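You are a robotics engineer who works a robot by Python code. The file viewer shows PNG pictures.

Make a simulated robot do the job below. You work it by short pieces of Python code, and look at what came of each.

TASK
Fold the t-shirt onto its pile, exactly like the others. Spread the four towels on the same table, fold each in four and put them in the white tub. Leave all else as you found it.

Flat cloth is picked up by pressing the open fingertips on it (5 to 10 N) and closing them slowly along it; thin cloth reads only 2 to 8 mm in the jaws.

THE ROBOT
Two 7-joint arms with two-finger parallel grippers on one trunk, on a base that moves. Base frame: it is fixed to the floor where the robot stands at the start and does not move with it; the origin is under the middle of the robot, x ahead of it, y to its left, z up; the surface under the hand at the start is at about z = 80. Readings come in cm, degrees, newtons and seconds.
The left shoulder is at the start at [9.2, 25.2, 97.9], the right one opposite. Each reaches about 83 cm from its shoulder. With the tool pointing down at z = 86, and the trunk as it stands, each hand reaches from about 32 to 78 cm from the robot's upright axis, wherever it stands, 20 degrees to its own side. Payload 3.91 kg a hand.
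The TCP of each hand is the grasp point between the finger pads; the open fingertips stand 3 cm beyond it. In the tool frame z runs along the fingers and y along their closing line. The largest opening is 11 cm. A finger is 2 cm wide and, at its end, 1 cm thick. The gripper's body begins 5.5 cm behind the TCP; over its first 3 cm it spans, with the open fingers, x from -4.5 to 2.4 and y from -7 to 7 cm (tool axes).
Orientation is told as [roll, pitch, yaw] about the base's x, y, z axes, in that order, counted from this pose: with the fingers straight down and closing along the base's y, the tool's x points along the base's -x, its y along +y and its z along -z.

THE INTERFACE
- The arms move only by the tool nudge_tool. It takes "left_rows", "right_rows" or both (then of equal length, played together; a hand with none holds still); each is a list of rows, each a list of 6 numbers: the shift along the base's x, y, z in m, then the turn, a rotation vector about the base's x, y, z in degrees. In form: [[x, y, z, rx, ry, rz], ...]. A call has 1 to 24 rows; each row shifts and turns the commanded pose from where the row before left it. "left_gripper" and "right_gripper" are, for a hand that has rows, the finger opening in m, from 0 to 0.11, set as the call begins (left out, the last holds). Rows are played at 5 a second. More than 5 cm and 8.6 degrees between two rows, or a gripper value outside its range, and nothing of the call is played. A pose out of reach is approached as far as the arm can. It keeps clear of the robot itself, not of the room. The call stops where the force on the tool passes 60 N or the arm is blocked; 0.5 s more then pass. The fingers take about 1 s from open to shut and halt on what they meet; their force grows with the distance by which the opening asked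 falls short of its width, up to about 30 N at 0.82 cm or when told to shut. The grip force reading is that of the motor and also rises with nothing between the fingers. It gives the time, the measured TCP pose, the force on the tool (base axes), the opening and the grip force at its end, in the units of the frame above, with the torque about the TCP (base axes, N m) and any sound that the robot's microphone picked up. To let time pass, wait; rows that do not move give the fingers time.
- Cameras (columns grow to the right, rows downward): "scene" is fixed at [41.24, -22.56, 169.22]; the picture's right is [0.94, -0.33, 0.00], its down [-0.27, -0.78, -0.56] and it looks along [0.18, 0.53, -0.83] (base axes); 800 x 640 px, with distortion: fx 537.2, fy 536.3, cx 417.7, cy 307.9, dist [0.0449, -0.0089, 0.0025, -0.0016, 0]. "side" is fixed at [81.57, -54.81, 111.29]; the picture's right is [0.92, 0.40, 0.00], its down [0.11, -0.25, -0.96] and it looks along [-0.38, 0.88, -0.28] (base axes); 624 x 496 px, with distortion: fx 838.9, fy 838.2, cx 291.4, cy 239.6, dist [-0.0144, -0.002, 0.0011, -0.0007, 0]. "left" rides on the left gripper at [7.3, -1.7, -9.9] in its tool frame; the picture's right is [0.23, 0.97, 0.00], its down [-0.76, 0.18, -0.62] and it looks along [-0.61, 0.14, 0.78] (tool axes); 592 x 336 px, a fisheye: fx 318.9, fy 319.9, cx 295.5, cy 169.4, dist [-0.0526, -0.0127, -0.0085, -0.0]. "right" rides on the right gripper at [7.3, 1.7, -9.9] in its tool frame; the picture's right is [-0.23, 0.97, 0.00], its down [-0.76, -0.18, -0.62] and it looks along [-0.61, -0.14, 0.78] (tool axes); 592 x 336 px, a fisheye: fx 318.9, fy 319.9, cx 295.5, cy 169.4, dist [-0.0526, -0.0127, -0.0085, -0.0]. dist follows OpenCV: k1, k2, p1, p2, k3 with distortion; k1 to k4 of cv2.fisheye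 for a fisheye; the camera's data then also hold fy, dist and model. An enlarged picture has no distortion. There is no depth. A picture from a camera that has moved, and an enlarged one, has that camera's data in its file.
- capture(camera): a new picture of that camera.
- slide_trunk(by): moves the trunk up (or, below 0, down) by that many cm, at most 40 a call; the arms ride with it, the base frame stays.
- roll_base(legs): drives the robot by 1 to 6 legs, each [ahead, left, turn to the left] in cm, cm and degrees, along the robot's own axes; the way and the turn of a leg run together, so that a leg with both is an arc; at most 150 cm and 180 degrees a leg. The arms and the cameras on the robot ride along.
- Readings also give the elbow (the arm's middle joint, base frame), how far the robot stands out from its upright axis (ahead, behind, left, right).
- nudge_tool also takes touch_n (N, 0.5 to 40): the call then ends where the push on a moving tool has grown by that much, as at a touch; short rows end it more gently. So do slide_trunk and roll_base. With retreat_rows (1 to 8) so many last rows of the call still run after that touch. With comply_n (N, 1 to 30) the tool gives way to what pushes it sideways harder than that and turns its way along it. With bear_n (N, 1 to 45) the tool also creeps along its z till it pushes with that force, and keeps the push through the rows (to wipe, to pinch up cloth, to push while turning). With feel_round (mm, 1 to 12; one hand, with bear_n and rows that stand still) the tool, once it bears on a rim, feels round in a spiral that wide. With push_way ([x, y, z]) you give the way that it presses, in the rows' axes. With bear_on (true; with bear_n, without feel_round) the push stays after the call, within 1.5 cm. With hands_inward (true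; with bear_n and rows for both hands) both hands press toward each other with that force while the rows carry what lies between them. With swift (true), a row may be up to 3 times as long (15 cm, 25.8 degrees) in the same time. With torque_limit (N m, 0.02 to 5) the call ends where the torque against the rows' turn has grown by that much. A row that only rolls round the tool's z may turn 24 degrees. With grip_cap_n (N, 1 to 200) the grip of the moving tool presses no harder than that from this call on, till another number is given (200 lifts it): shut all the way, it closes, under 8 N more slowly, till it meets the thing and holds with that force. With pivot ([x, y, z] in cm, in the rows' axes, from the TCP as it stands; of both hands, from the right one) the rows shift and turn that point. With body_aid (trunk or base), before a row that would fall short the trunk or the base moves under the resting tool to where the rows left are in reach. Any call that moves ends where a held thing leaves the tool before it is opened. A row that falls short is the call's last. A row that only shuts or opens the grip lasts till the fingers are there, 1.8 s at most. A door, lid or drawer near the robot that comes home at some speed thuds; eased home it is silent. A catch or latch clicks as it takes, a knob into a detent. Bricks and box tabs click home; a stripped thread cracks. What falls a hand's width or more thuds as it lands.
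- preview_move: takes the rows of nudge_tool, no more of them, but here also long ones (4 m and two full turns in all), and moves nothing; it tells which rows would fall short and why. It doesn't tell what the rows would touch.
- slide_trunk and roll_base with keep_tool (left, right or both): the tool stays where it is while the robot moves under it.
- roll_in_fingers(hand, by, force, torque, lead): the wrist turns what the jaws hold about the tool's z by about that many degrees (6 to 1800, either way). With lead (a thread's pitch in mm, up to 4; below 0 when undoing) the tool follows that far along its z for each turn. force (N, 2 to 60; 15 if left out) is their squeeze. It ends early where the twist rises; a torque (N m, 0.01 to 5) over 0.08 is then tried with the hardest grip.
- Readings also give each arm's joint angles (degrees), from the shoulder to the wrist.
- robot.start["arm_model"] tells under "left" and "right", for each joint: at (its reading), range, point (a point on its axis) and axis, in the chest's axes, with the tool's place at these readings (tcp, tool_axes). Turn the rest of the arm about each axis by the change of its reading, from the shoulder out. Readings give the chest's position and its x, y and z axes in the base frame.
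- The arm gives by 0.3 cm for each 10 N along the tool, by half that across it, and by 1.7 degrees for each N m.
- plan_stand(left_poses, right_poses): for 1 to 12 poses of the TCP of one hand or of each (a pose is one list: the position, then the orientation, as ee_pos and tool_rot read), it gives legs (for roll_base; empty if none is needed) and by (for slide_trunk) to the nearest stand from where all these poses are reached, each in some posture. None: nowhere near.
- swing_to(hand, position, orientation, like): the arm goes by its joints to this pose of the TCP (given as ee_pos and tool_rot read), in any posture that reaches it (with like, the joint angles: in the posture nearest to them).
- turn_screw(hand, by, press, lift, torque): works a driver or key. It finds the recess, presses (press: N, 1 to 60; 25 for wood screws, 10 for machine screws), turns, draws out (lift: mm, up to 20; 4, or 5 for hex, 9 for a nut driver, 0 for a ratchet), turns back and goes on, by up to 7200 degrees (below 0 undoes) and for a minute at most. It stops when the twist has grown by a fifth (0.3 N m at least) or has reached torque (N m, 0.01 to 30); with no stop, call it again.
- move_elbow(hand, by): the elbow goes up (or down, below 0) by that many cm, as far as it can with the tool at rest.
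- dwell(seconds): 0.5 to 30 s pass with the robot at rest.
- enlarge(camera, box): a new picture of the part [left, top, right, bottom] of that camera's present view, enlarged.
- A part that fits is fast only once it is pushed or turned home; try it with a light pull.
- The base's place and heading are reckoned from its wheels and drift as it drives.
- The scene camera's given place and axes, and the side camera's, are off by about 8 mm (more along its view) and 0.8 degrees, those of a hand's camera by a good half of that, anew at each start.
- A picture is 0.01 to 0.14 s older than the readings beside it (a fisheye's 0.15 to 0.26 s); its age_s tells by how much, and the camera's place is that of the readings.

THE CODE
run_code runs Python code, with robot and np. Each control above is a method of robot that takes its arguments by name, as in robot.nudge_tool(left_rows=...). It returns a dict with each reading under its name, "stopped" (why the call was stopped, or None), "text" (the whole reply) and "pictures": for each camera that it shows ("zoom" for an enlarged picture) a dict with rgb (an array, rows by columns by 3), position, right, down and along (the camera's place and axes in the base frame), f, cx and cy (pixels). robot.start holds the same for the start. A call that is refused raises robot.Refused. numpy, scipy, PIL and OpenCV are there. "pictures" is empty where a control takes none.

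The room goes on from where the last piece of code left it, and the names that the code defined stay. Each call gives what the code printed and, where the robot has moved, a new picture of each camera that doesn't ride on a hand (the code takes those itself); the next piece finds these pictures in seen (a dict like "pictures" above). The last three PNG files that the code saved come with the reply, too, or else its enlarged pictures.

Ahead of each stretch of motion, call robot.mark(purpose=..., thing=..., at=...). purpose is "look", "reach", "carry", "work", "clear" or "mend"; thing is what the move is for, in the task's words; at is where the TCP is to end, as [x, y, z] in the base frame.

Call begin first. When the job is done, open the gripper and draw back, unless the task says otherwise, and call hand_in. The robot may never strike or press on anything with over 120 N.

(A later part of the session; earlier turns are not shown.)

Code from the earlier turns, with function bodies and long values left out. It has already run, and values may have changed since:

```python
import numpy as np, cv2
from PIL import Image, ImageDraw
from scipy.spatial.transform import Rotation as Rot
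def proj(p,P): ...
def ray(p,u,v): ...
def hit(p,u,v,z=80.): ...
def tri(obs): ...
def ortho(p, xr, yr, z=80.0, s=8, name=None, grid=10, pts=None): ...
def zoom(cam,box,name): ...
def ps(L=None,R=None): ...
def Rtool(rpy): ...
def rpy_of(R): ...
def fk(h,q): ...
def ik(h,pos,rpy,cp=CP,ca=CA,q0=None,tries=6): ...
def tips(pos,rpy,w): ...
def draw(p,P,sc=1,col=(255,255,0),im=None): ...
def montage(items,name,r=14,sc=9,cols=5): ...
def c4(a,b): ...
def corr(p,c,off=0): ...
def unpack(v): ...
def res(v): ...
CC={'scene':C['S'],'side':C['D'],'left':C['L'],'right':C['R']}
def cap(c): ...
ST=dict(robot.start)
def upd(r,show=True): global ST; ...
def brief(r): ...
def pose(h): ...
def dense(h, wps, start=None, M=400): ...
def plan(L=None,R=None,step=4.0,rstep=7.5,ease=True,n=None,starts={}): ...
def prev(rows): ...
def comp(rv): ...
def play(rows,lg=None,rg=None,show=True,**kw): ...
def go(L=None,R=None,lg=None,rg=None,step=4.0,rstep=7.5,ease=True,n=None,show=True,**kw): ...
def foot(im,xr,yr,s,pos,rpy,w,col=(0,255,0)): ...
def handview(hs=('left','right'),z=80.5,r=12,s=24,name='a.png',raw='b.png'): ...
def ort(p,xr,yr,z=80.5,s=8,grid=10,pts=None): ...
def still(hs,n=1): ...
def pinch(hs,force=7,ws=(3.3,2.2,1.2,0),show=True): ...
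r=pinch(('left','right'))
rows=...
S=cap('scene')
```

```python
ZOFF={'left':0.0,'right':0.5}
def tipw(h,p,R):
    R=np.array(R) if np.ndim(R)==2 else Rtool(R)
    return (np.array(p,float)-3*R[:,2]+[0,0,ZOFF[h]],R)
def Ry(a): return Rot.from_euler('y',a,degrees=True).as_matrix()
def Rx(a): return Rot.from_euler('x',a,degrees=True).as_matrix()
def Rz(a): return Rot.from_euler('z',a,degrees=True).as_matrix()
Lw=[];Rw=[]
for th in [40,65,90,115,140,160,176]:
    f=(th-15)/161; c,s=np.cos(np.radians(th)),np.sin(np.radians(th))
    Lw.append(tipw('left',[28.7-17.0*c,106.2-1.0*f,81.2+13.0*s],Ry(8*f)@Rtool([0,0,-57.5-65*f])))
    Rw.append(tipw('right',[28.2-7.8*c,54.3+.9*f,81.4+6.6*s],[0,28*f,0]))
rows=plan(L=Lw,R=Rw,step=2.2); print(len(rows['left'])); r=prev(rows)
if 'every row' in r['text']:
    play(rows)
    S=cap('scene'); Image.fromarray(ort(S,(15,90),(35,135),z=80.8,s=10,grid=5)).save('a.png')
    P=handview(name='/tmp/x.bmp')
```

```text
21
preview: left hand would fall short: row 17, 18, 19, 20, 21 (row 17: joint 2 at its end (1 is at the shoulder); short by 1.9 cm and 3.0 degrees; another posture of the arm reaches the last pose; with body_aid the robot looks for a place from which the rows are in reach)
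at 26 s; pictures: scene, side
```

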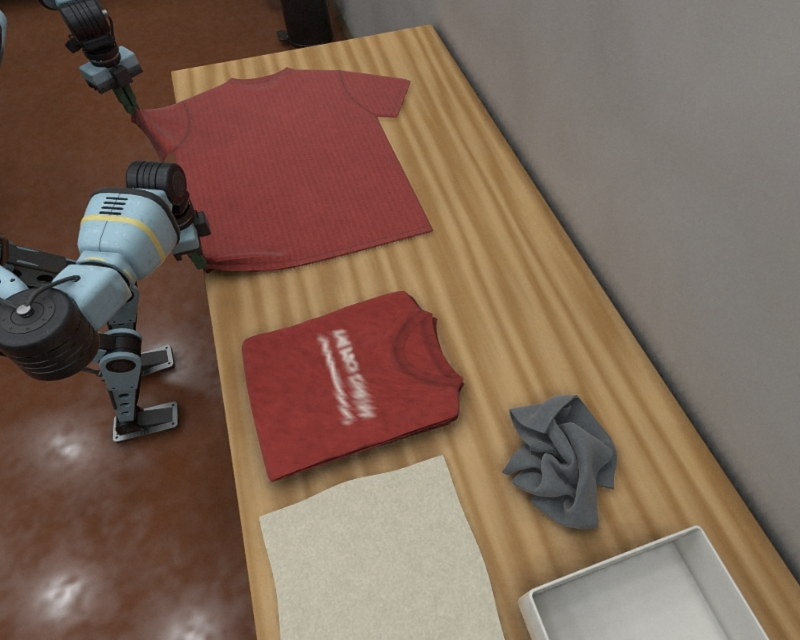

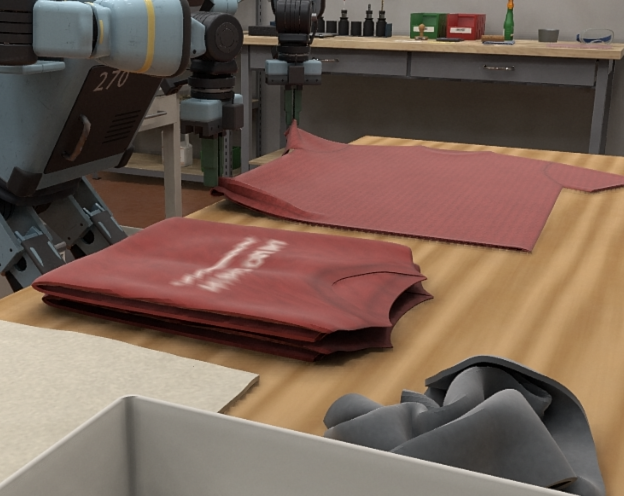

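```python
Image.fromarray(np.hstack([ort(P[h],(-60,60),(-80,170),z=1,s=2.6,grid=20) for h in('left','right')])).save('a.png')
g=lambda im:np.clip(255*(im/255.)**.55,0,255).astype(np.uint8)
Image.fromarray(np.vstack([cv2.resize(g(P[h]['rgb'][:180]),None,fx=2.2,fy=2.2,interpolation=cv2.INTER_CUBIC) for h in('left','right')])).save('b.png')
for uv in [(400,2),(458,80),(480,10),(540,35)]: print('L',uv,[hit(P['left'],*uv,z).round(0) for z in(0,30,60)])
for uv in [(523,2),(523,48),(560,8),(588,30),(42,101),(5,125),(35,152)]: print('R',uv,[hit(P['right'],*uv,z).round(0) for z in(0,30,60)])
for uv in [(176,403),(177,422),(114,440),(171,346)]: print('foot',hit(S,*uv,2))
```

```text
L (400, 2) [array([ 38., 126.,   0.]), array([ 28., 122.,  30.]), array([ 19., 117.,  60.])]
L (458, 80) [array([ 74., 127.,   0.]), array([ 53., 122.,  30.]), array([ 33., 117.,  60.])]
L (480, 10) [array([ 57., 150.,   0.]), array([ 42., 138.,  30.]), array([ 26., 126.,  60.])]
L (540, 35) [array([ 82., 173.,   0.]), array([ 59., 154.,  30.]), array([ 36., 135.,  60.])]
R (523, 2) [array([ 30., 138.,  -0.]), array([ 25., 112.,  30.]), array([20., 86., 60.])]
R (523, 48) [array([ 50., 137.,   0.]), array([ 38., 111.,  30.]), array([27., 86., 60.])]
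R (560, 8) [array([ 30., 164.,   0.]), array([ 25., 130.,  30.]), array([20., 96., 60.])]
R (588, 30) [array([ 37., 193.,   0.]), array([ 30., 150.,  30.]), array([ 22., 107.,  60.])]
R (42, 101) [array([ 24., -59.,   0.]), array([ 21., -23.,  30.]), array([17., 13., 60.])]
R (5, 125) [array([  21., -103.,    0.]), array([ 19., -53.,  30.]), array([16., -3., 60.])]
R (35, 152) [array([ 45., -86.,   0.]), array([ 35., -41.,  30.]), array([25.,  3., 60.])]
foot [-11.52  70.38   2.  ]
foot [-11.75  63.54   2.  ]
foot [-30.66  63.88   2.  ]
foot [-11.38  92.96   2.  ]
at 26 s; pictures: a.png, b.png
```

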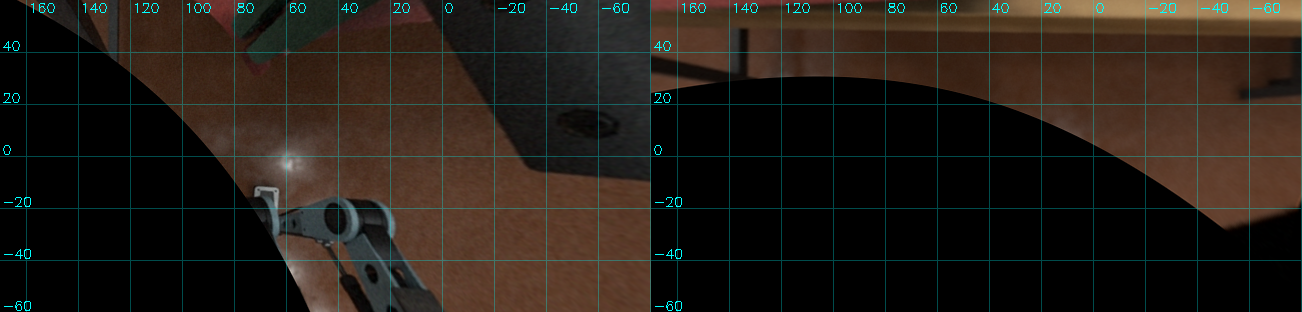

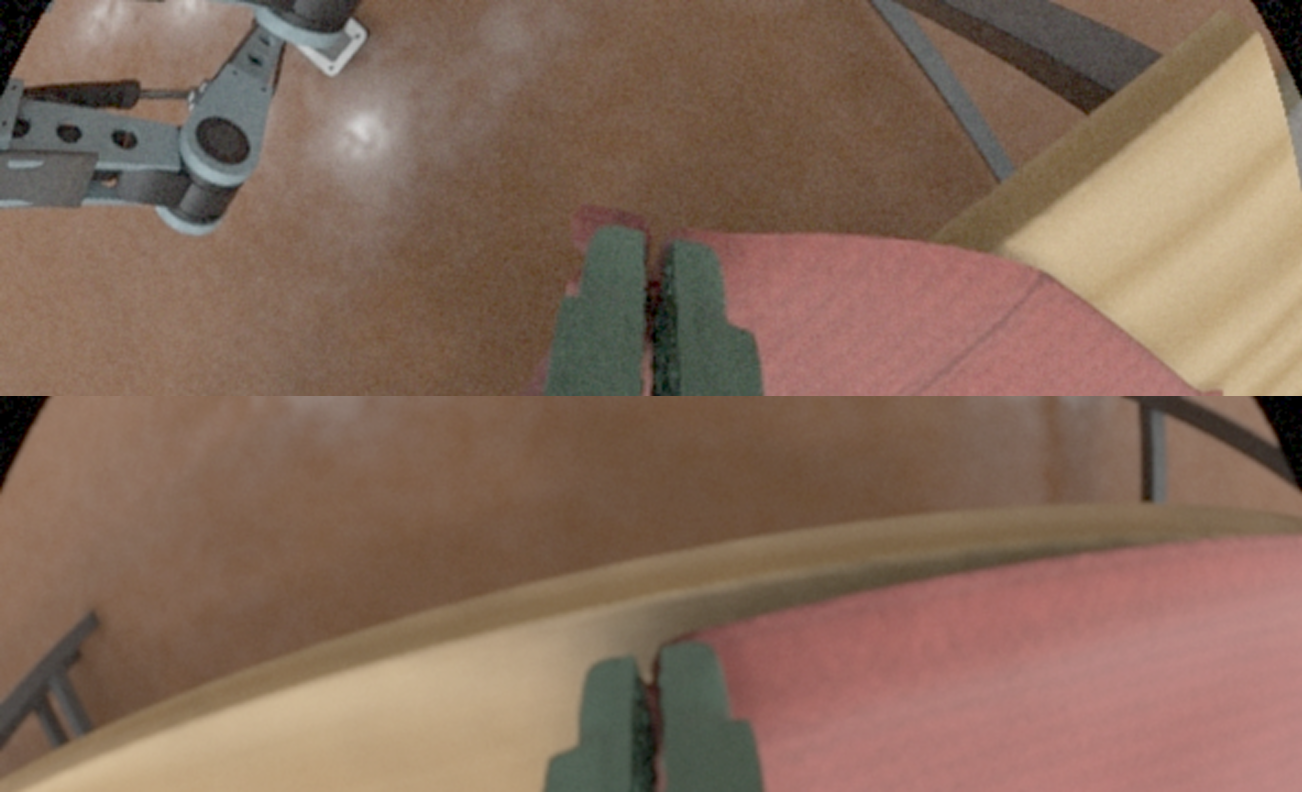

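```python
rows=plan(L=Lw[:4],R=Rw[:4],step=2.2); r=prev(rows)
if 'every row' in r['text']:
    play(rows)
    r=robot.roll_base(legs=[[28,0,1.2]],keep_tool='both'); upd(r); print(r['robot x, y, heading'],r['left_joint angles'],r['right_joint angles'])
    S=cap('scene'); Image.fromarray(ort(S,(15,90),(35,135),z=80.8,s=10,grid=5)).save('a.png')
    P=handview(name='/tmp/x.bmp')
```

```text
preview: every row is in reach
t 29.0 stopped: None
  left [36.01, 105.45, 95.93] [-4.9, -0.5, -97.7] F [-0.5, 0.3, 0.3] w 0.42 g 9.0 el [12.19, 122.38, 119.21]
  right [32.36, 54.82, 90.71] [-0.1, 17.3, 0.1] F [0.3, 0.0, 0.0] w 0.37 g 10.5 el [13.48, 36.11, 108.9]
   left joints allow a turn about the tool's z of: [110.0, -230.0] | right joints allow a turn about the tool's z of: [320.0, -30.0]
t 34.3 stopped: None
  left [36.66, 105.23, 96.0] [-5.1, -1.0, -97.9] F [-0.1, 0.4, -0.3] w 0.42 g 8.9 el [24.09, 132.32, 119.09]
  right [32.62, 54.56, 90.71] [-0.1, 17.3, -0.3] F [0.1, 0.2, 0.2] w 0.37 g 10.0 el [27.51, 25.61, 108.49]
   cut short: leg 1
[2.74, 79.16, -0.4] [-12.0, 118.0, 54.3, 137.0, 113.9, -82.1, -31.3] [125.1, 62.2, -90.7, 138.0, -70.3, 94.7, -103.8]
at 35 s; pictures: scene, side, a.png, b.png
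```

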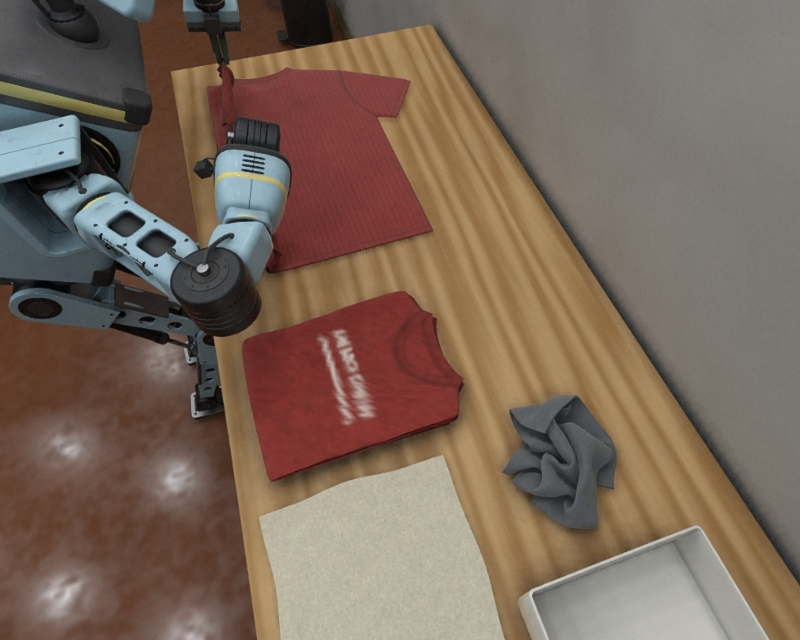

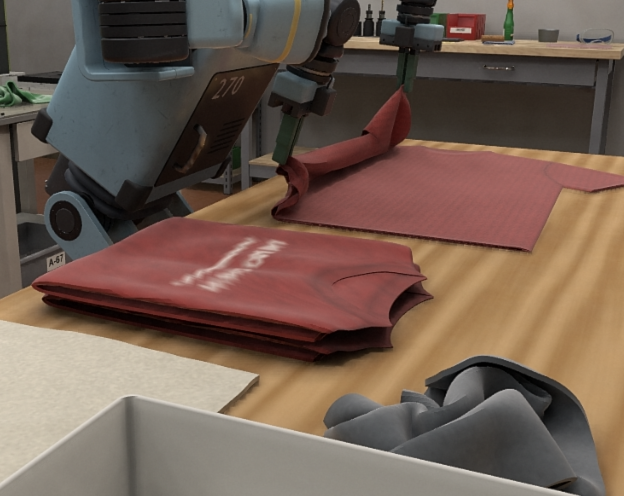

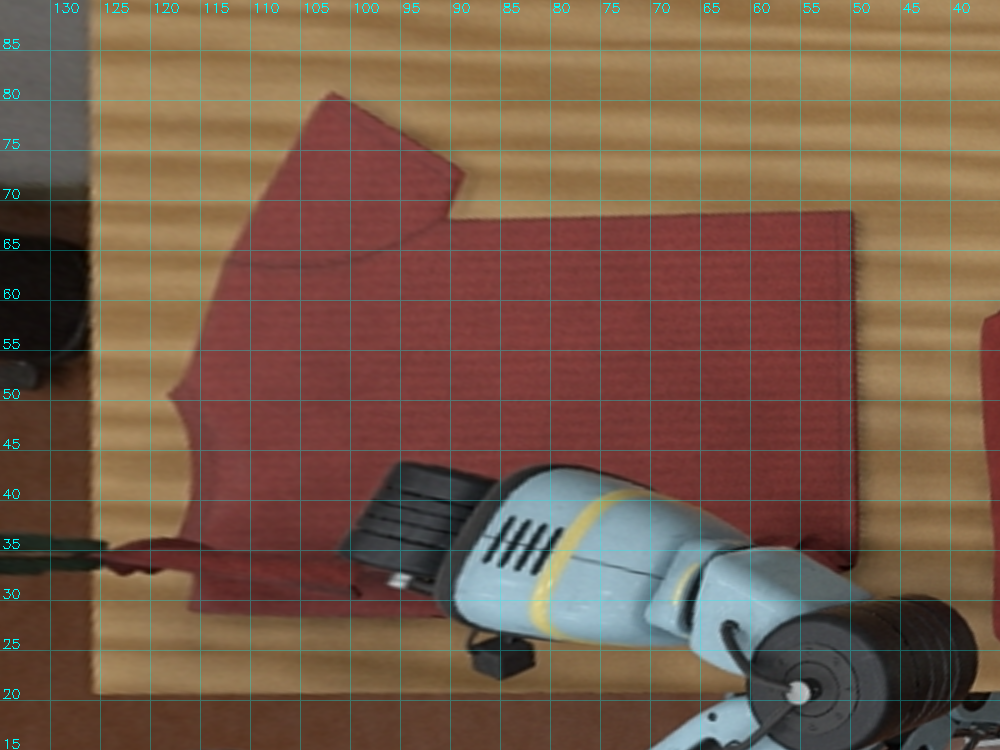

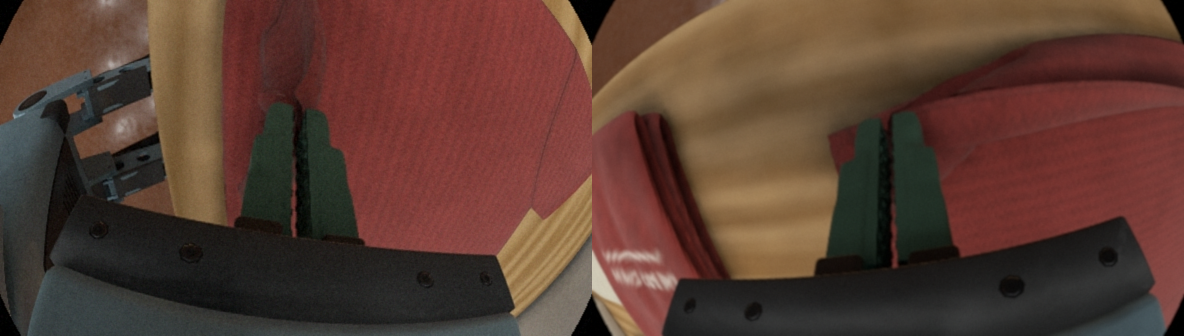

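```python
z=zoom('side',[250,60,470,250],'a.png'); z=zoom('side',[0,50,104,132],'b.png')
```

```text
at 35 s; pictures: a.png, b.png
```

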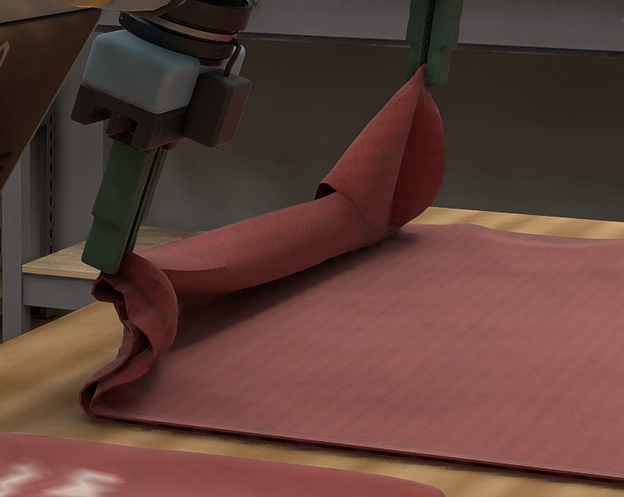

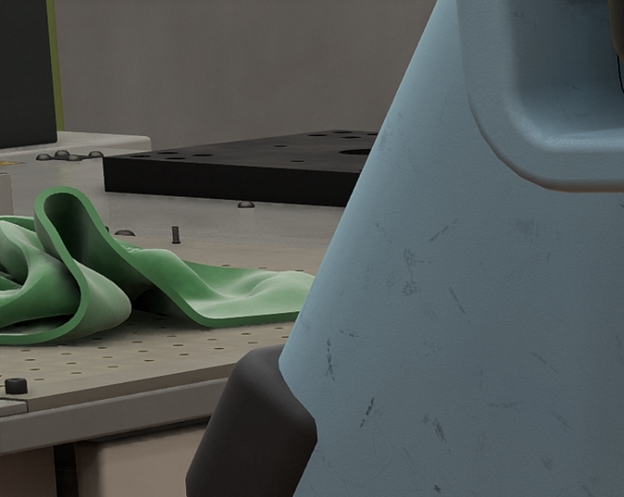

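```python
Lw=[tipw('left',p,Ry(a)@Rtool([0,0,y])) for p,a,y in [([41.5,105.3,90.8],14,-108),([45,105.3,86.8],24,-117),([46.3,105.2,83.2],30,-122)]]
Rw=[tipw('right',p,[0,a,0]) for p,a in [([34.5,54.8,87.4],30),([37,54.9,85.7],42),([38.2,55.0,83.4],50)]]
rows=plan(L=Lw,R=Rw,step=2.0,rstep=5); r=prev(rows)
if 'every row' in r['text']:
    play(rows)
    S=cap('scene'); Image.fromarray(ort(S,(15,90),(35,135),z=80.8,s=10,grid=5)).save('a.png')
    P=handview(name='/tmp/x.bmp'); z=zoom('side',[250,90,470,265],'c.png')
```

```text
preview: every row is in reach
t 37.9 stopped: None
  left [47.85, 105.23, 85.8] [-26.0, -15.5, -118.5] F [-0.2, 0.1, -0.1] w 0.41 g 8.7 el [36.2, 124.2, 114.3]
  right [40.48, 55.0, 85.85] [-0.3, 49.9, -0.3] F [0.3, 0.5, -0.1] w 0.37 g 10.3 el [35.21, 32.4, 104.8]
   left joints allow a turn about the tool's z of: [100.0, -260.0] | right joints allow a turn about the tool's z of: [320.0, -50.0]
at 38 s; pictures: scene, side, a.png, b.png, c.png
```

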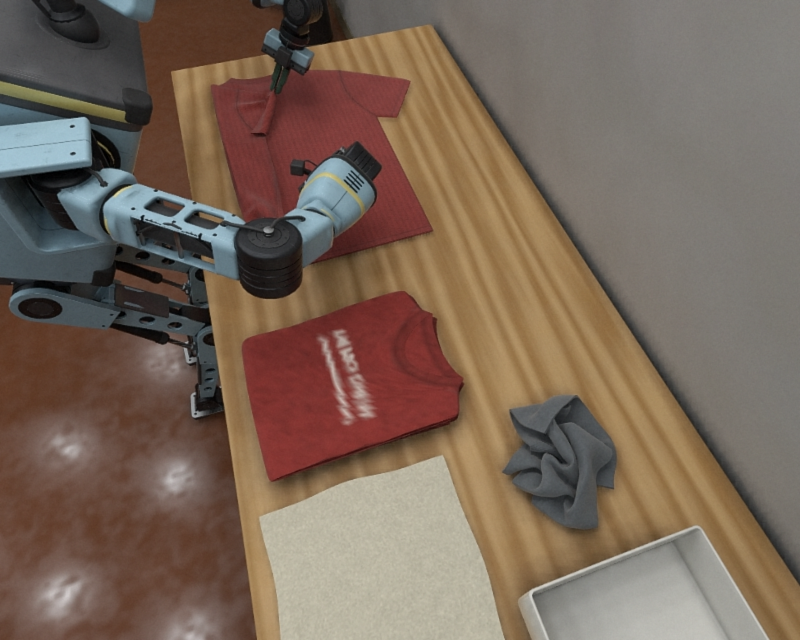

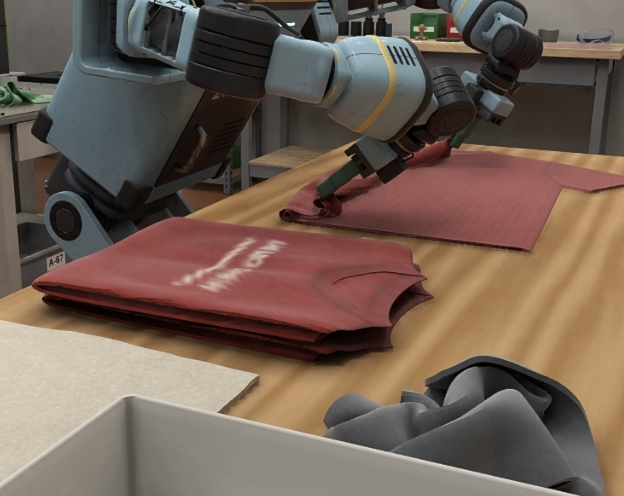

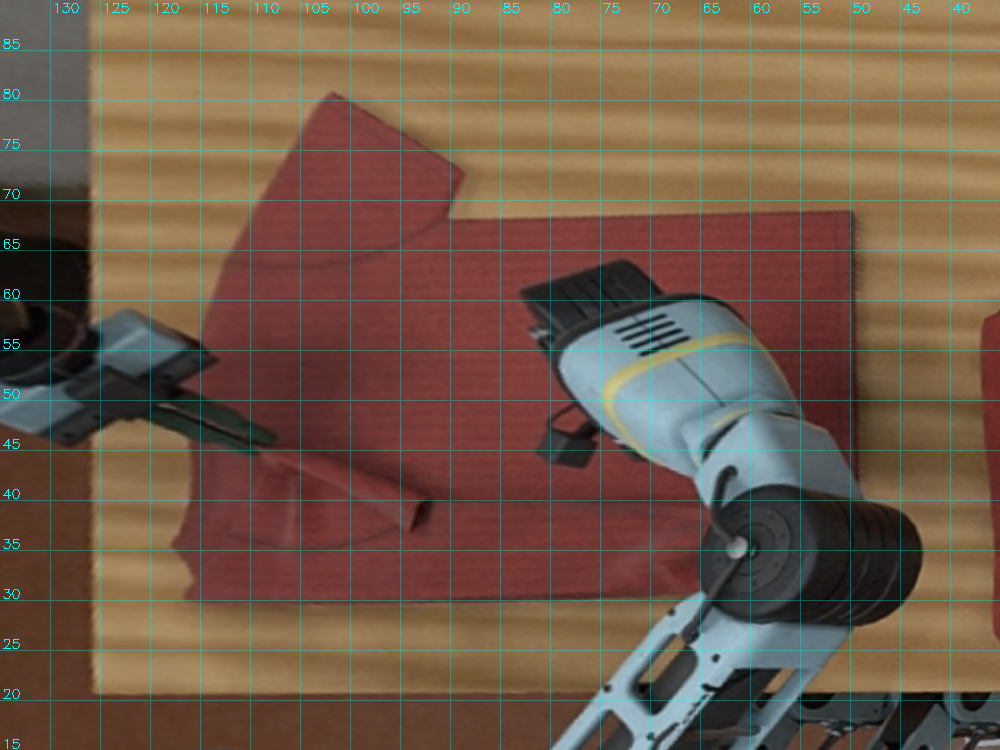

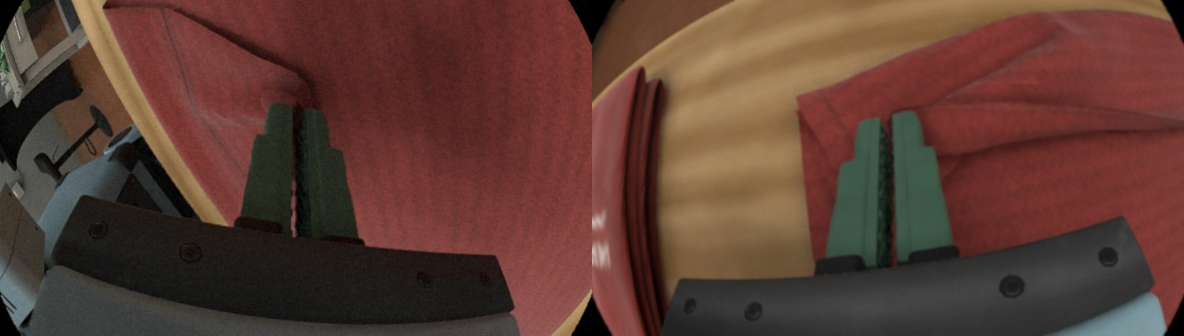

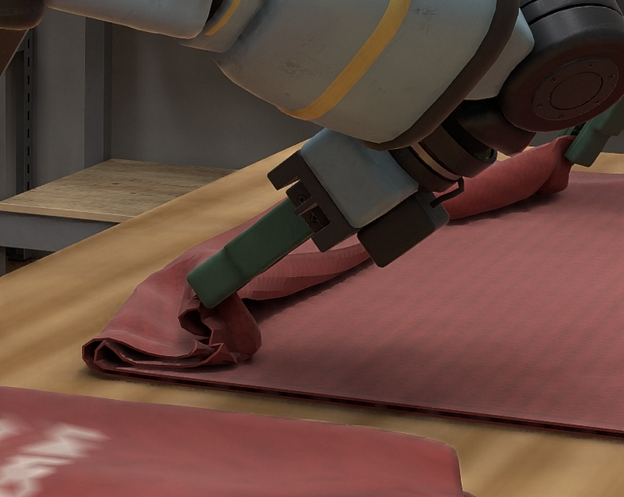

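```python
print('hem fold',hit(cap('side'),279,214,81.0), 'on y=50:', (lambda p:(lambda d:p['position']+d*(50-p['position'][1])/d[1])(ray(p,279,214)))(cap('side')))
Lw=[tipw('left',[45.2,105.0,82.8],Ry(33)@Rtool([0,0,-122]))]
Rw=[tipw('right',[35.0,55.0,83.6],[0,56,0])]
rows=plan(L=Lw,R=Rw,step=1.0,rstep=3); r=prev(rows)
if 'every row' in r['text']:
    play(rows)
    S=cap('scene'); Image.fromarray(ort(S,(15,90),(35,135),z=80.8,s=10,grid=5)).save('a.png')
    P=handview(name='/tmp/x.bmp'); z=zoom('side',[250,130,400,250],'c.png')
```

```text
hem fold [34.12 50.18 81.  ] on y=50: [34.2  50.   81.05]
preview: every row is in reach
t 39.4 stopped: None
  left [46.85, 105.0, 85.27] [-28.7, -16.8, -117.7] F [-0.2, 0.4, 0.2] w 0.41 g 8.7 el [36.41, 124.11, 113.78]
  right [37.58, 55.0, 85.74] [0.6, 56.0, 0.4] F [0.6, 0.8, -0.2] w 0.37 g 10.6 el [34.41, 31.69, 103.78]
   left joints allow a turn about the tool's z of: [100.0, -260.0] | right joints allow a turn about the tool's z of: [310.0, -50.0]
at 40 s; pictures: scene, side, a.png, b.png, c.png
```

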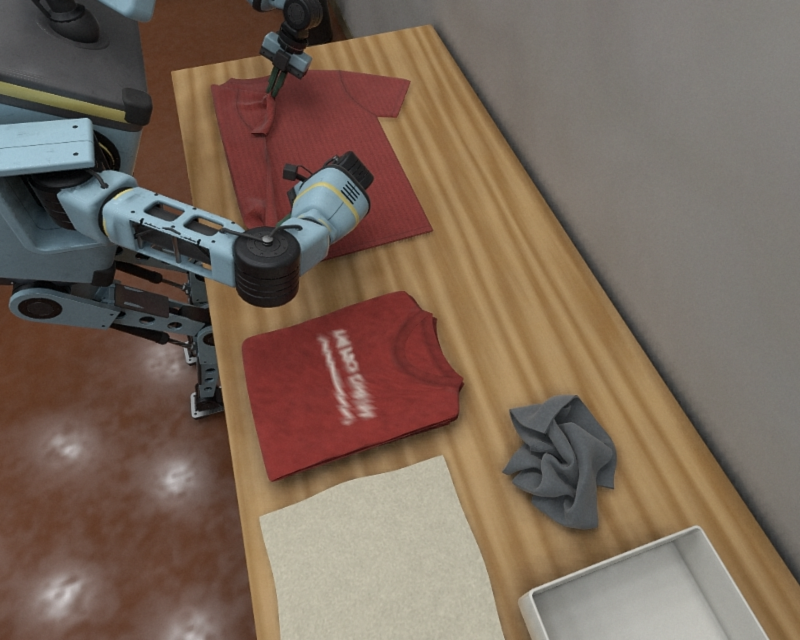

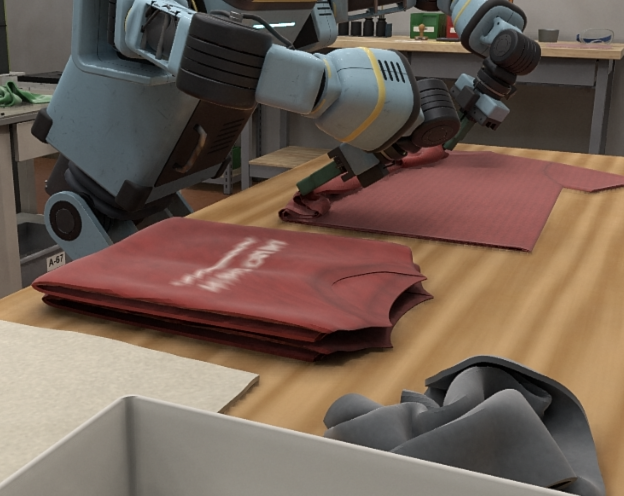

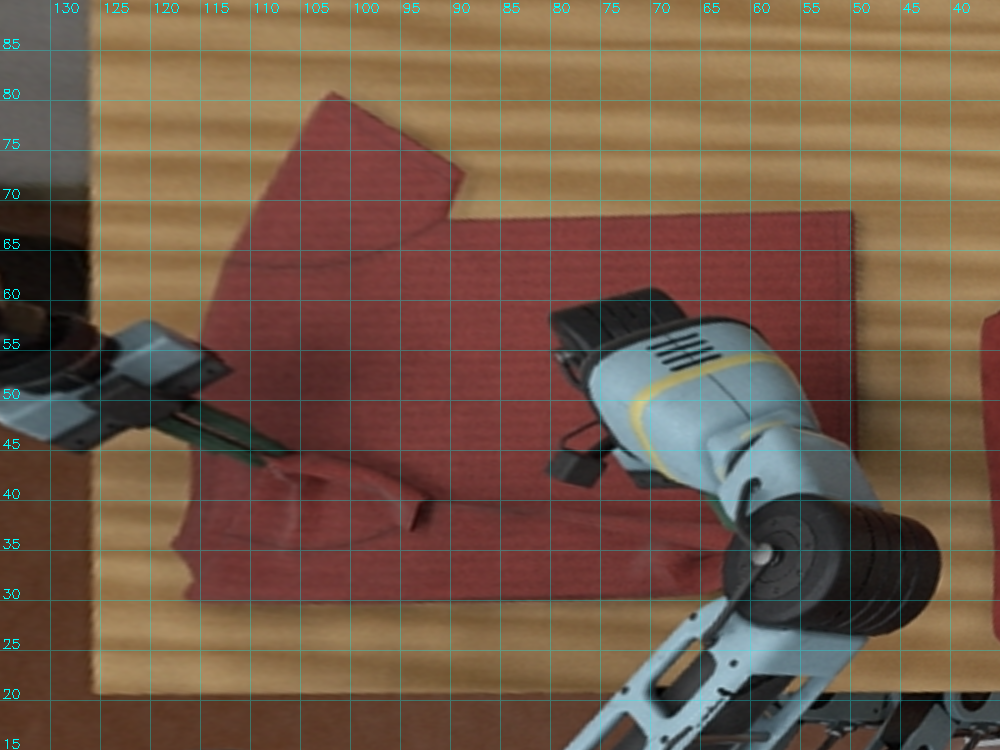

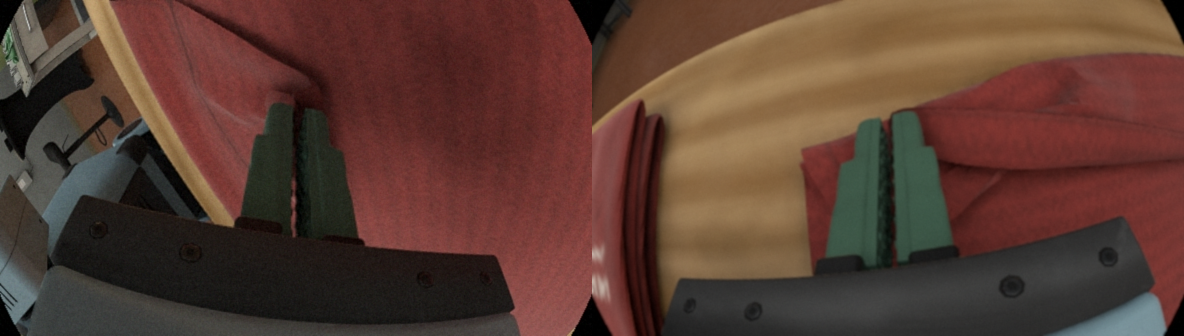

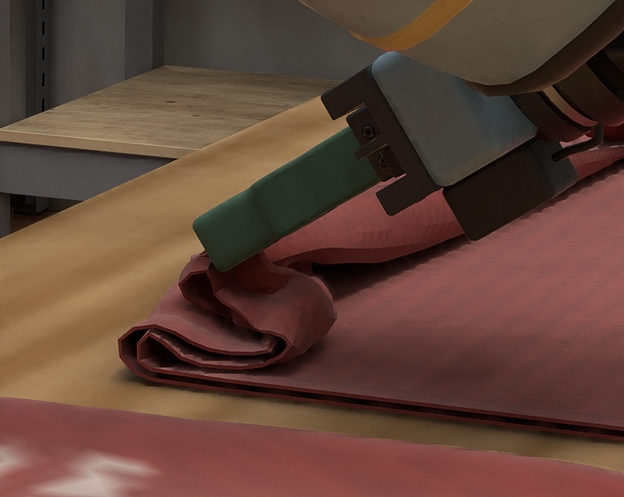

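```python
Lw=[tipw('left',[46.8,105.0,82.6],Ry(35)@Rtool([0,0,-122]))]
Rw=[tipw('right',[41.0,54.6,82.8],[0,56,0])]
go(L=Lw,R=Rw,step=2.0,show=False)
robot.mark(purpose='clear',thing='t-shirt',at=[56,105,94])
pl,Rl=pose('left'); pr,Rr=pose('right')
rows=plan(L=[(pl+[3,0,1.2],None),(pl+[8,0,9],Ry(20)@Rtool([0,0,-110]))],R=[(pr+[3,0,1.0],None),(pr+[8,0,9],[0,35,0])],step=2.2,rstep=6)
rows={h:np.vstack([np.zeros((2,6)),v]) for h,v in rows.items()}
prev(rows); play(rows,lg=4,rg=4)
S=cap('scene'); Image.fromarray(ort(S,(15,90),(35,135),z=80.8,s=10,grid=5)).save('a.png')
P=handview(name='/tmp/x.bmp'); z=zoom('side',[250,110,490,265],'c.png')
```

```text
preview: every row is in reach
t 43.8 stopped: None
  left [56.54, 104.96, 94.15] [-19.3, -6.7, -108.9] F [-0.3, 0.3, 0.1] w 4.01 g 0.1 el [37.4, 121.21, 117.01]
  right [51.43, 54.63, 93.98] [-0.4, 35.1, -0.1] F [0.1, 0.6, 0.1] w 3.98 g 0.1 el [37.71, 36.73, 113.8]
   left joints allow a turn about the tool's z of: [100.0, -240.0] | right joints allow a turn about the tool's z of: [320.0, -40.0]
at 44 s; pictures: scene, side, a.png, b.png, c.png
```

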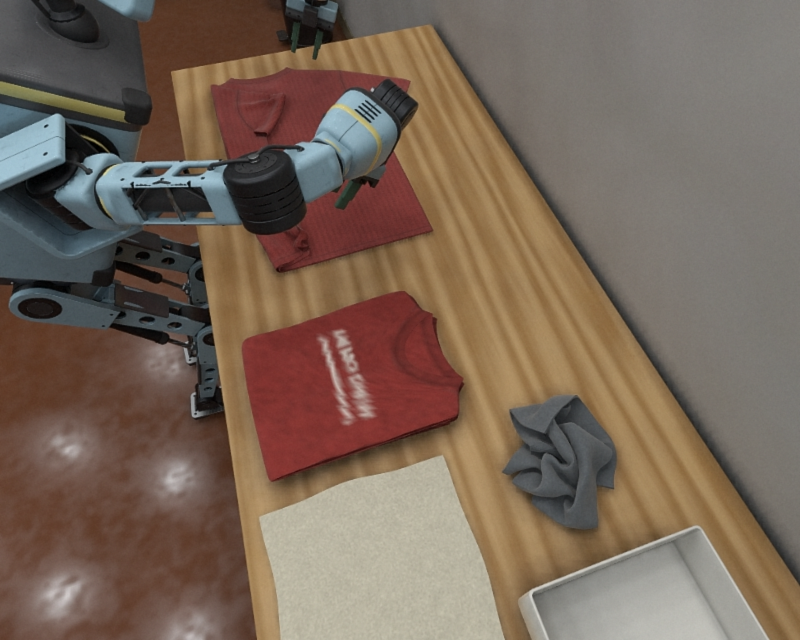

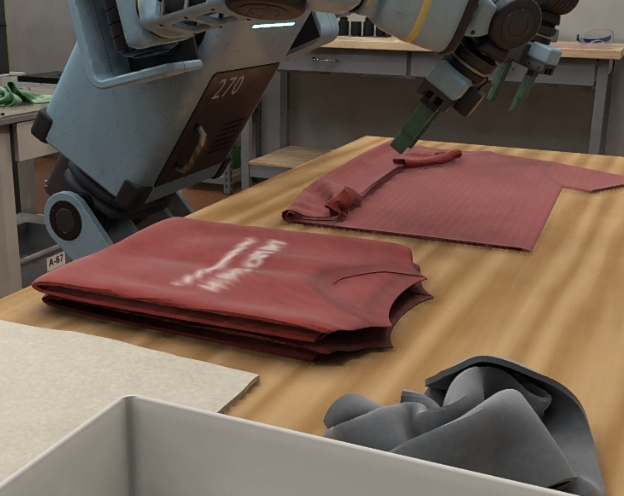

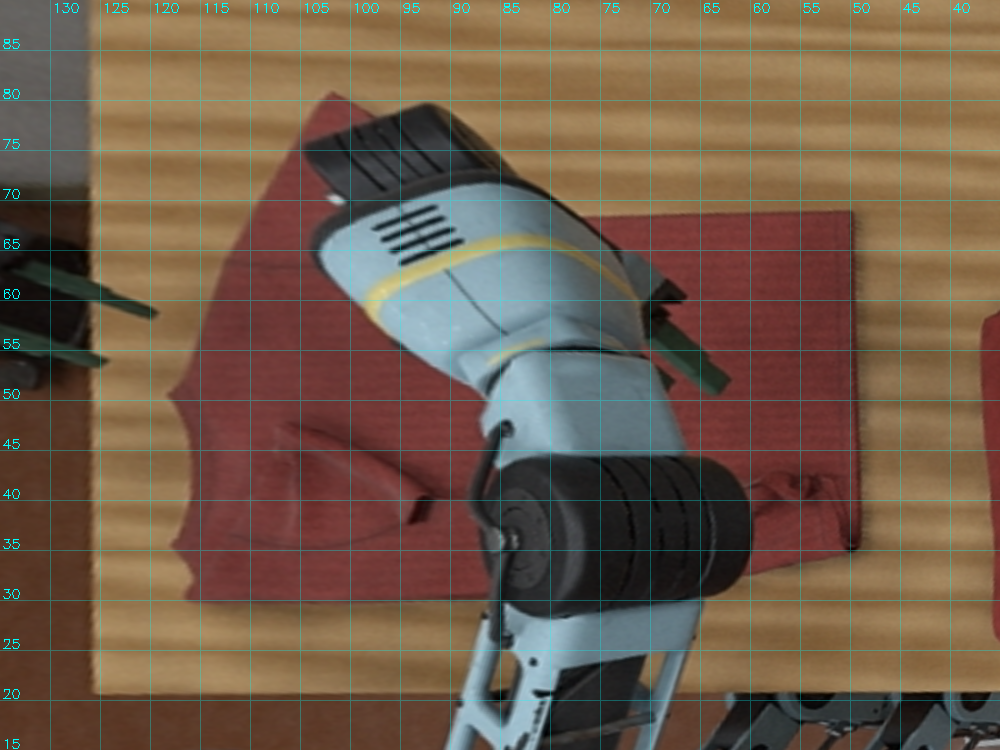

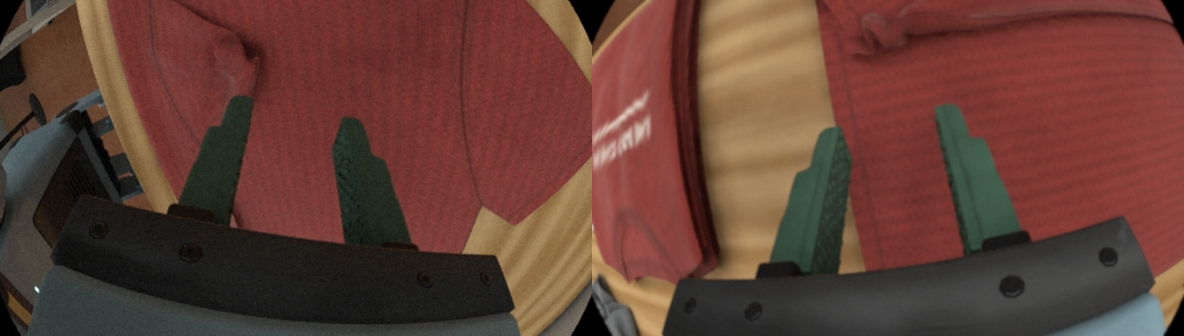

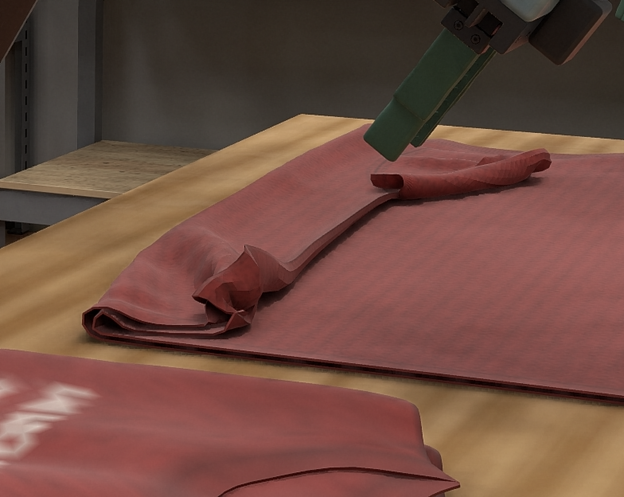

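```python
z=zoom('side',[272,165,376,247],'a.png'); z2=zoom('scene',[250,200,350,280],'b.png'); z3=zoom('scene',[200,60,310,148],'c.png')
```

```text
at 44 s; pictures: a.png, b.png, c.png
```

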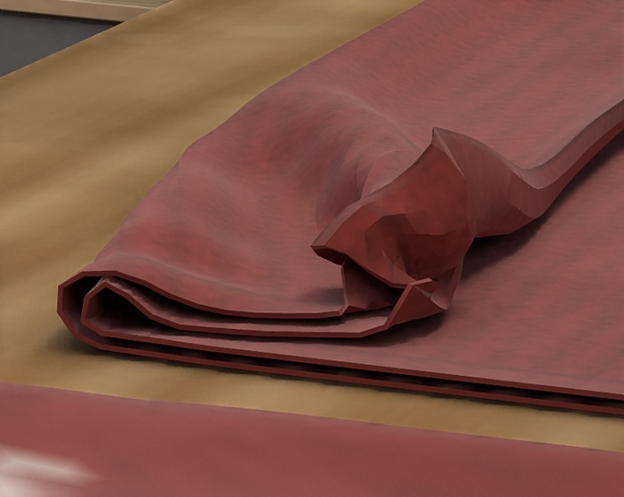

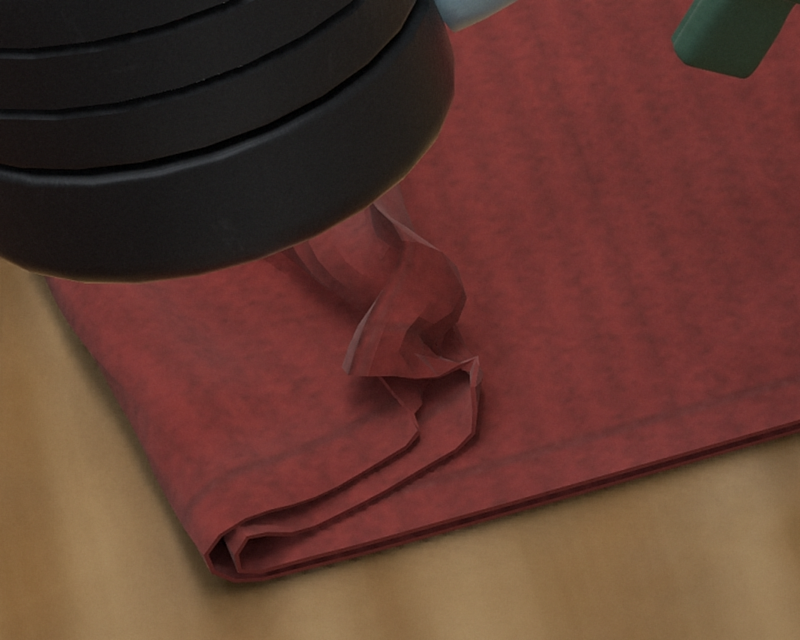

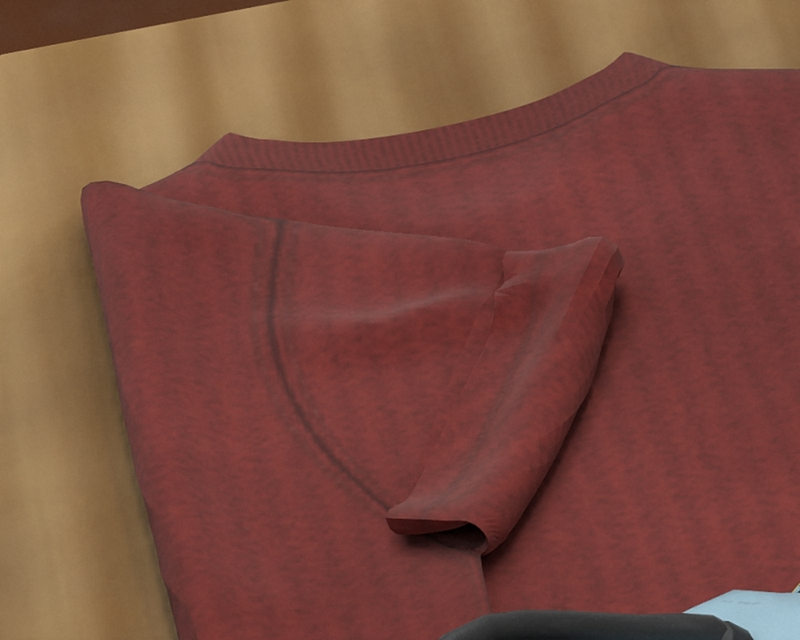

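```python
def zc_(cam,box):
    return corr(robot.enlarge(camera=cam,box=box)['pictures']['zoom'],CC[cam])
za=corr(z,CC['side']); zb=corr(z2,CC['scene']); zcc=corr(z3,CC['scene'])
for n,a,b in [('corner',(312,247),(346,372)),('peak',(435,128),(410,232)),('base',(430,280),(476,358)),('fold',(58,290),(207,556)),('outer',(345,315),(418,432))]:
    print(n,*tri([(za,*a),(zb,*b)]))
for n,uv,zz in [('cuff low corner',(388,518),82.3),('cuff loop low',(490,550),81.6),('cuff loop top',(622,258),81.8),('cuff tip',(505,253),82.2),('cuff mid edge',(450,400),81.8)]: print(n,hit(zcc,*uv,zz))
def fingerpts(h,off=np.zeros(3)):
    pos,R=pose(h); w=ST[h+'_grip_width']
    return np.array([pos+off+R@np.array([x,s*y,zz]) for s in(-1,1) for x in(-1,1) for y in(w/2,w/2+1) for zz in(3,0)])
def finger_fit(h,show=None):
    # offset (true - told) of a hand, from the green fingers in both fixed cameras
    pos,R=pose(h); w=ST[h+'_grip_width']; data=[]
    for cam in('scene','side'):
        p=cap(cam); u,v,ok=proj(p,pos+R[:,2]*1.0); Hh,Ww=p['rgb'].shape[:2]
        rad=(w/2+5)*p['f']/np.linalg.norm(pos-p['position']); rad=max(rad,Ww/12)
        box=[max(0,u-rad),max(0,v-rad*.8),min(Ww,u+rad),min(Hh,v+rad*.8)]
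        if not(0<u<Ww and 0<v<Hh): continue
        q=zc_(cam,[int(b) for b in box]); im=cv2.GaussianBlur(q['rgb'],(0,0),1.5).astype(float)
        m=((im[...,1]>im[...,0]*1.12)&(im[...,1]>im[...,2]*1.08)&(im[...,1]>25)&(im[...,1]<130)).astype(np.float32)
        data.append((q,m))
    def sil(q,off,z0,z1,gx=0,gy=0):
        o=np.zeros(q['rgb'].shape[:2],np.uint8)
        for s in(-1,1):
            Pp=np.array([pos+off+R@np.array([x,s*y,zz]) for x in(-1-gx,1+gx) for y in(w/2-gy,w/2+1+gy) for zz in(z0,z1)])
            u,v,_=proj(q,Pp); cv2.fillConvexPoly(o,cv2.convexHull(np.round(np.c_[u,v]*8).astype(np.int32)),1,shift=3)
        return o
    def cost(off):
        c=0
        for q,m in data:
            a=sil(q,off,0.,3); b=sil(q,off,0.8,4.2,1,1)*(1-sil(q,off,-6,3))
            c+=(-(a*m).sum()+(b*m).sum())/a.sum().clip(1)
        return c+.01*np.sum((off/[1,1,.4])**2)
    best=min(((cost(np.array([x,y,0.])),x,y) for x in np.arange(-2,2.1,.5) for y in np.arange(-2,2.1,.5)))
    from scipy.optimize import minimize
    x0=np.array([best[1],best[2],0.]); r=minimize(cost,x0,method='Nelder-Mead',options=dict(initial_simplex=np.vstack([x0,x0+np.eye(3)*.4]),xatol=.03,fatol=1e-3))
    if show:
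        ims=[]
        for q,m in data:
            im=q['rgb'].copy(); cs,_=cv2.findContours(sil(q,r.x,0,3),cv2.RETR_LIST,cv2.CHAIN_APPROX_NONE); cv2.drawContours(im,cs,-1,(255,255,0),1)
            ims.append(cv2.resize(im,(500,400)))
        return r.x,np.hstack(ims)
    return r.x
oL,a=finger_fit('left',1); oR,b=finger_fit('right',1); print(oL,oR)
Image.fromarray(np.vstack([a,b])).save('a.png')
```

```text
corner [39.5  53.82 82.01] [0.01652122318835027, 0.017463102690737118]
peak [42.01 55.34 84.89] [0.03975571498899873, 0.04014486444602456]
base [42.76 53.39 81.71] [0.07573620945505799, 0.07591724018269533]
fold [34.89 49.44 81.43] [0.020068174697914817, 0.020967480643271703]
outer [40.92 52.28 80.85] [0.07874321549935297, 0.07892601959308262]
cuff low corner [37.7  92.23 82.3 ]
cuff loop low [40.66 90.43 81.6 ]
cuff loop top [ 47.9  104.32  81.8 ]
cuff tip [ 43.97 105.35  82.2 ]
cuff mid edge [40.73 98.41 81.8 ]
[-0.98 -0.21  0.46] [0.36 0.33 0.11]
at 44 s; pictures: a.png
```

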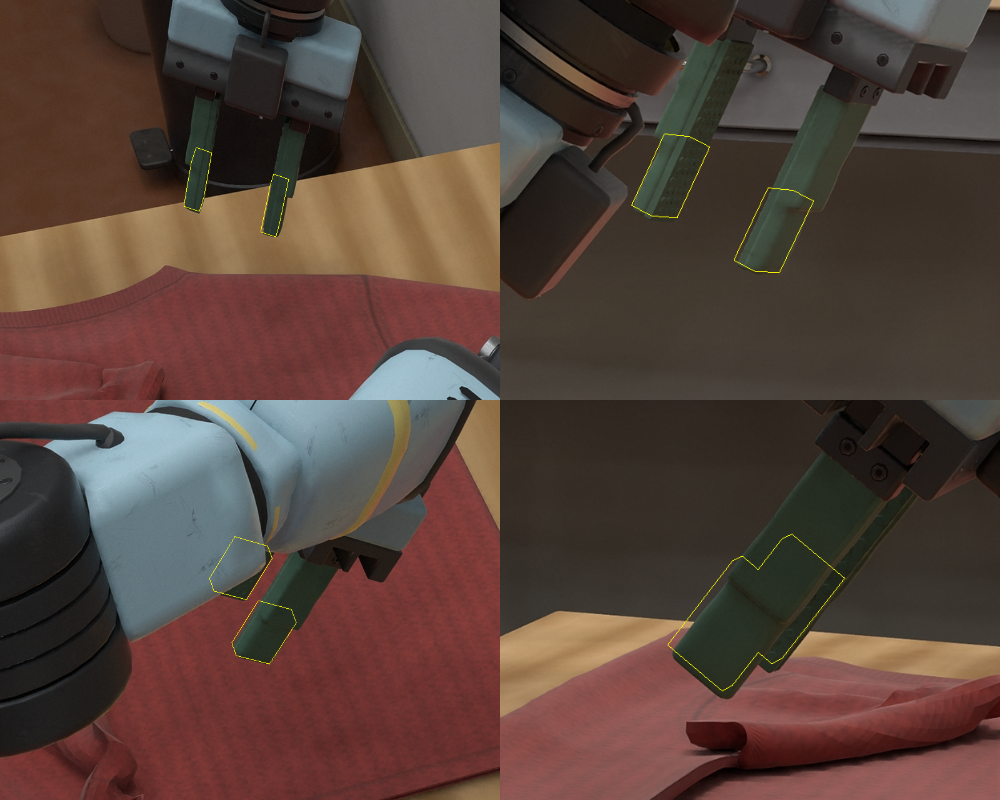

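```python
OFF={'left':np.array([-1.0,-0.2,0.2]),'right':np.array([0.45,0.3,-0.35])}
def tw(h,p,R):
    # true fingertip place -> told TCP
    R=np.array(R) if np.ndim(R)==2 else Rtool(R)
    return (np.array(p,float)-3*R[:,2]-OFF[h],R)
def tip(h):
    p,R=pose(h); return p+3*R[:,2]+OFF[h]
robot.mark(purpose='mend',thing='t-shirt: rolled sleeve end and crumpled hem corner',at=[41.2,54.7,86.1])
rows=plan(L=[tw('left',[39.5,99.5,87],[0,0,-35]),tw('left',[38.3,100,81.15],[0,0,-26])],R=[tw('right',[42.2,55,88.5],[0,0,-80]),tw('right',[41.7,55.0,82.8],[0,0,-90])],step=3.5,rstep=8)
r=prev(rows)
if 'every row' in r['text']:
    play(rows,lg=6,rg=4.5)
    P=handview(name='/tmp/x.bmp'); z=zoom('side',[250,110,490,265],'c.png'); z=zoom('scene',[190,50,350,178],'a.png')
```

```text
preview: every row is in reach
t 47.0 stopped: None
  left [39.21, 100.15, 83.88] [0.3, -0.3, -26.3] F [-0.4, -0.2, -0.1] w 6.02 g 0.0 el [33.0, 125.7, 119.1]
  right [41.23, 54.64, 86.1] [0.2, -0.1, -89.7] F [0.3, 0.2, -0.1] w 4.49 g 0.1 el [29.31, 27.6, 113.91]
   left joints allow a turn about the tool's z of: [220.0, -110.0] | right joints allow a turn about the tool's z of: [190.0, -150.0]
at 47 s; pictures: scene, side, b.png, c.png, a.png
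```

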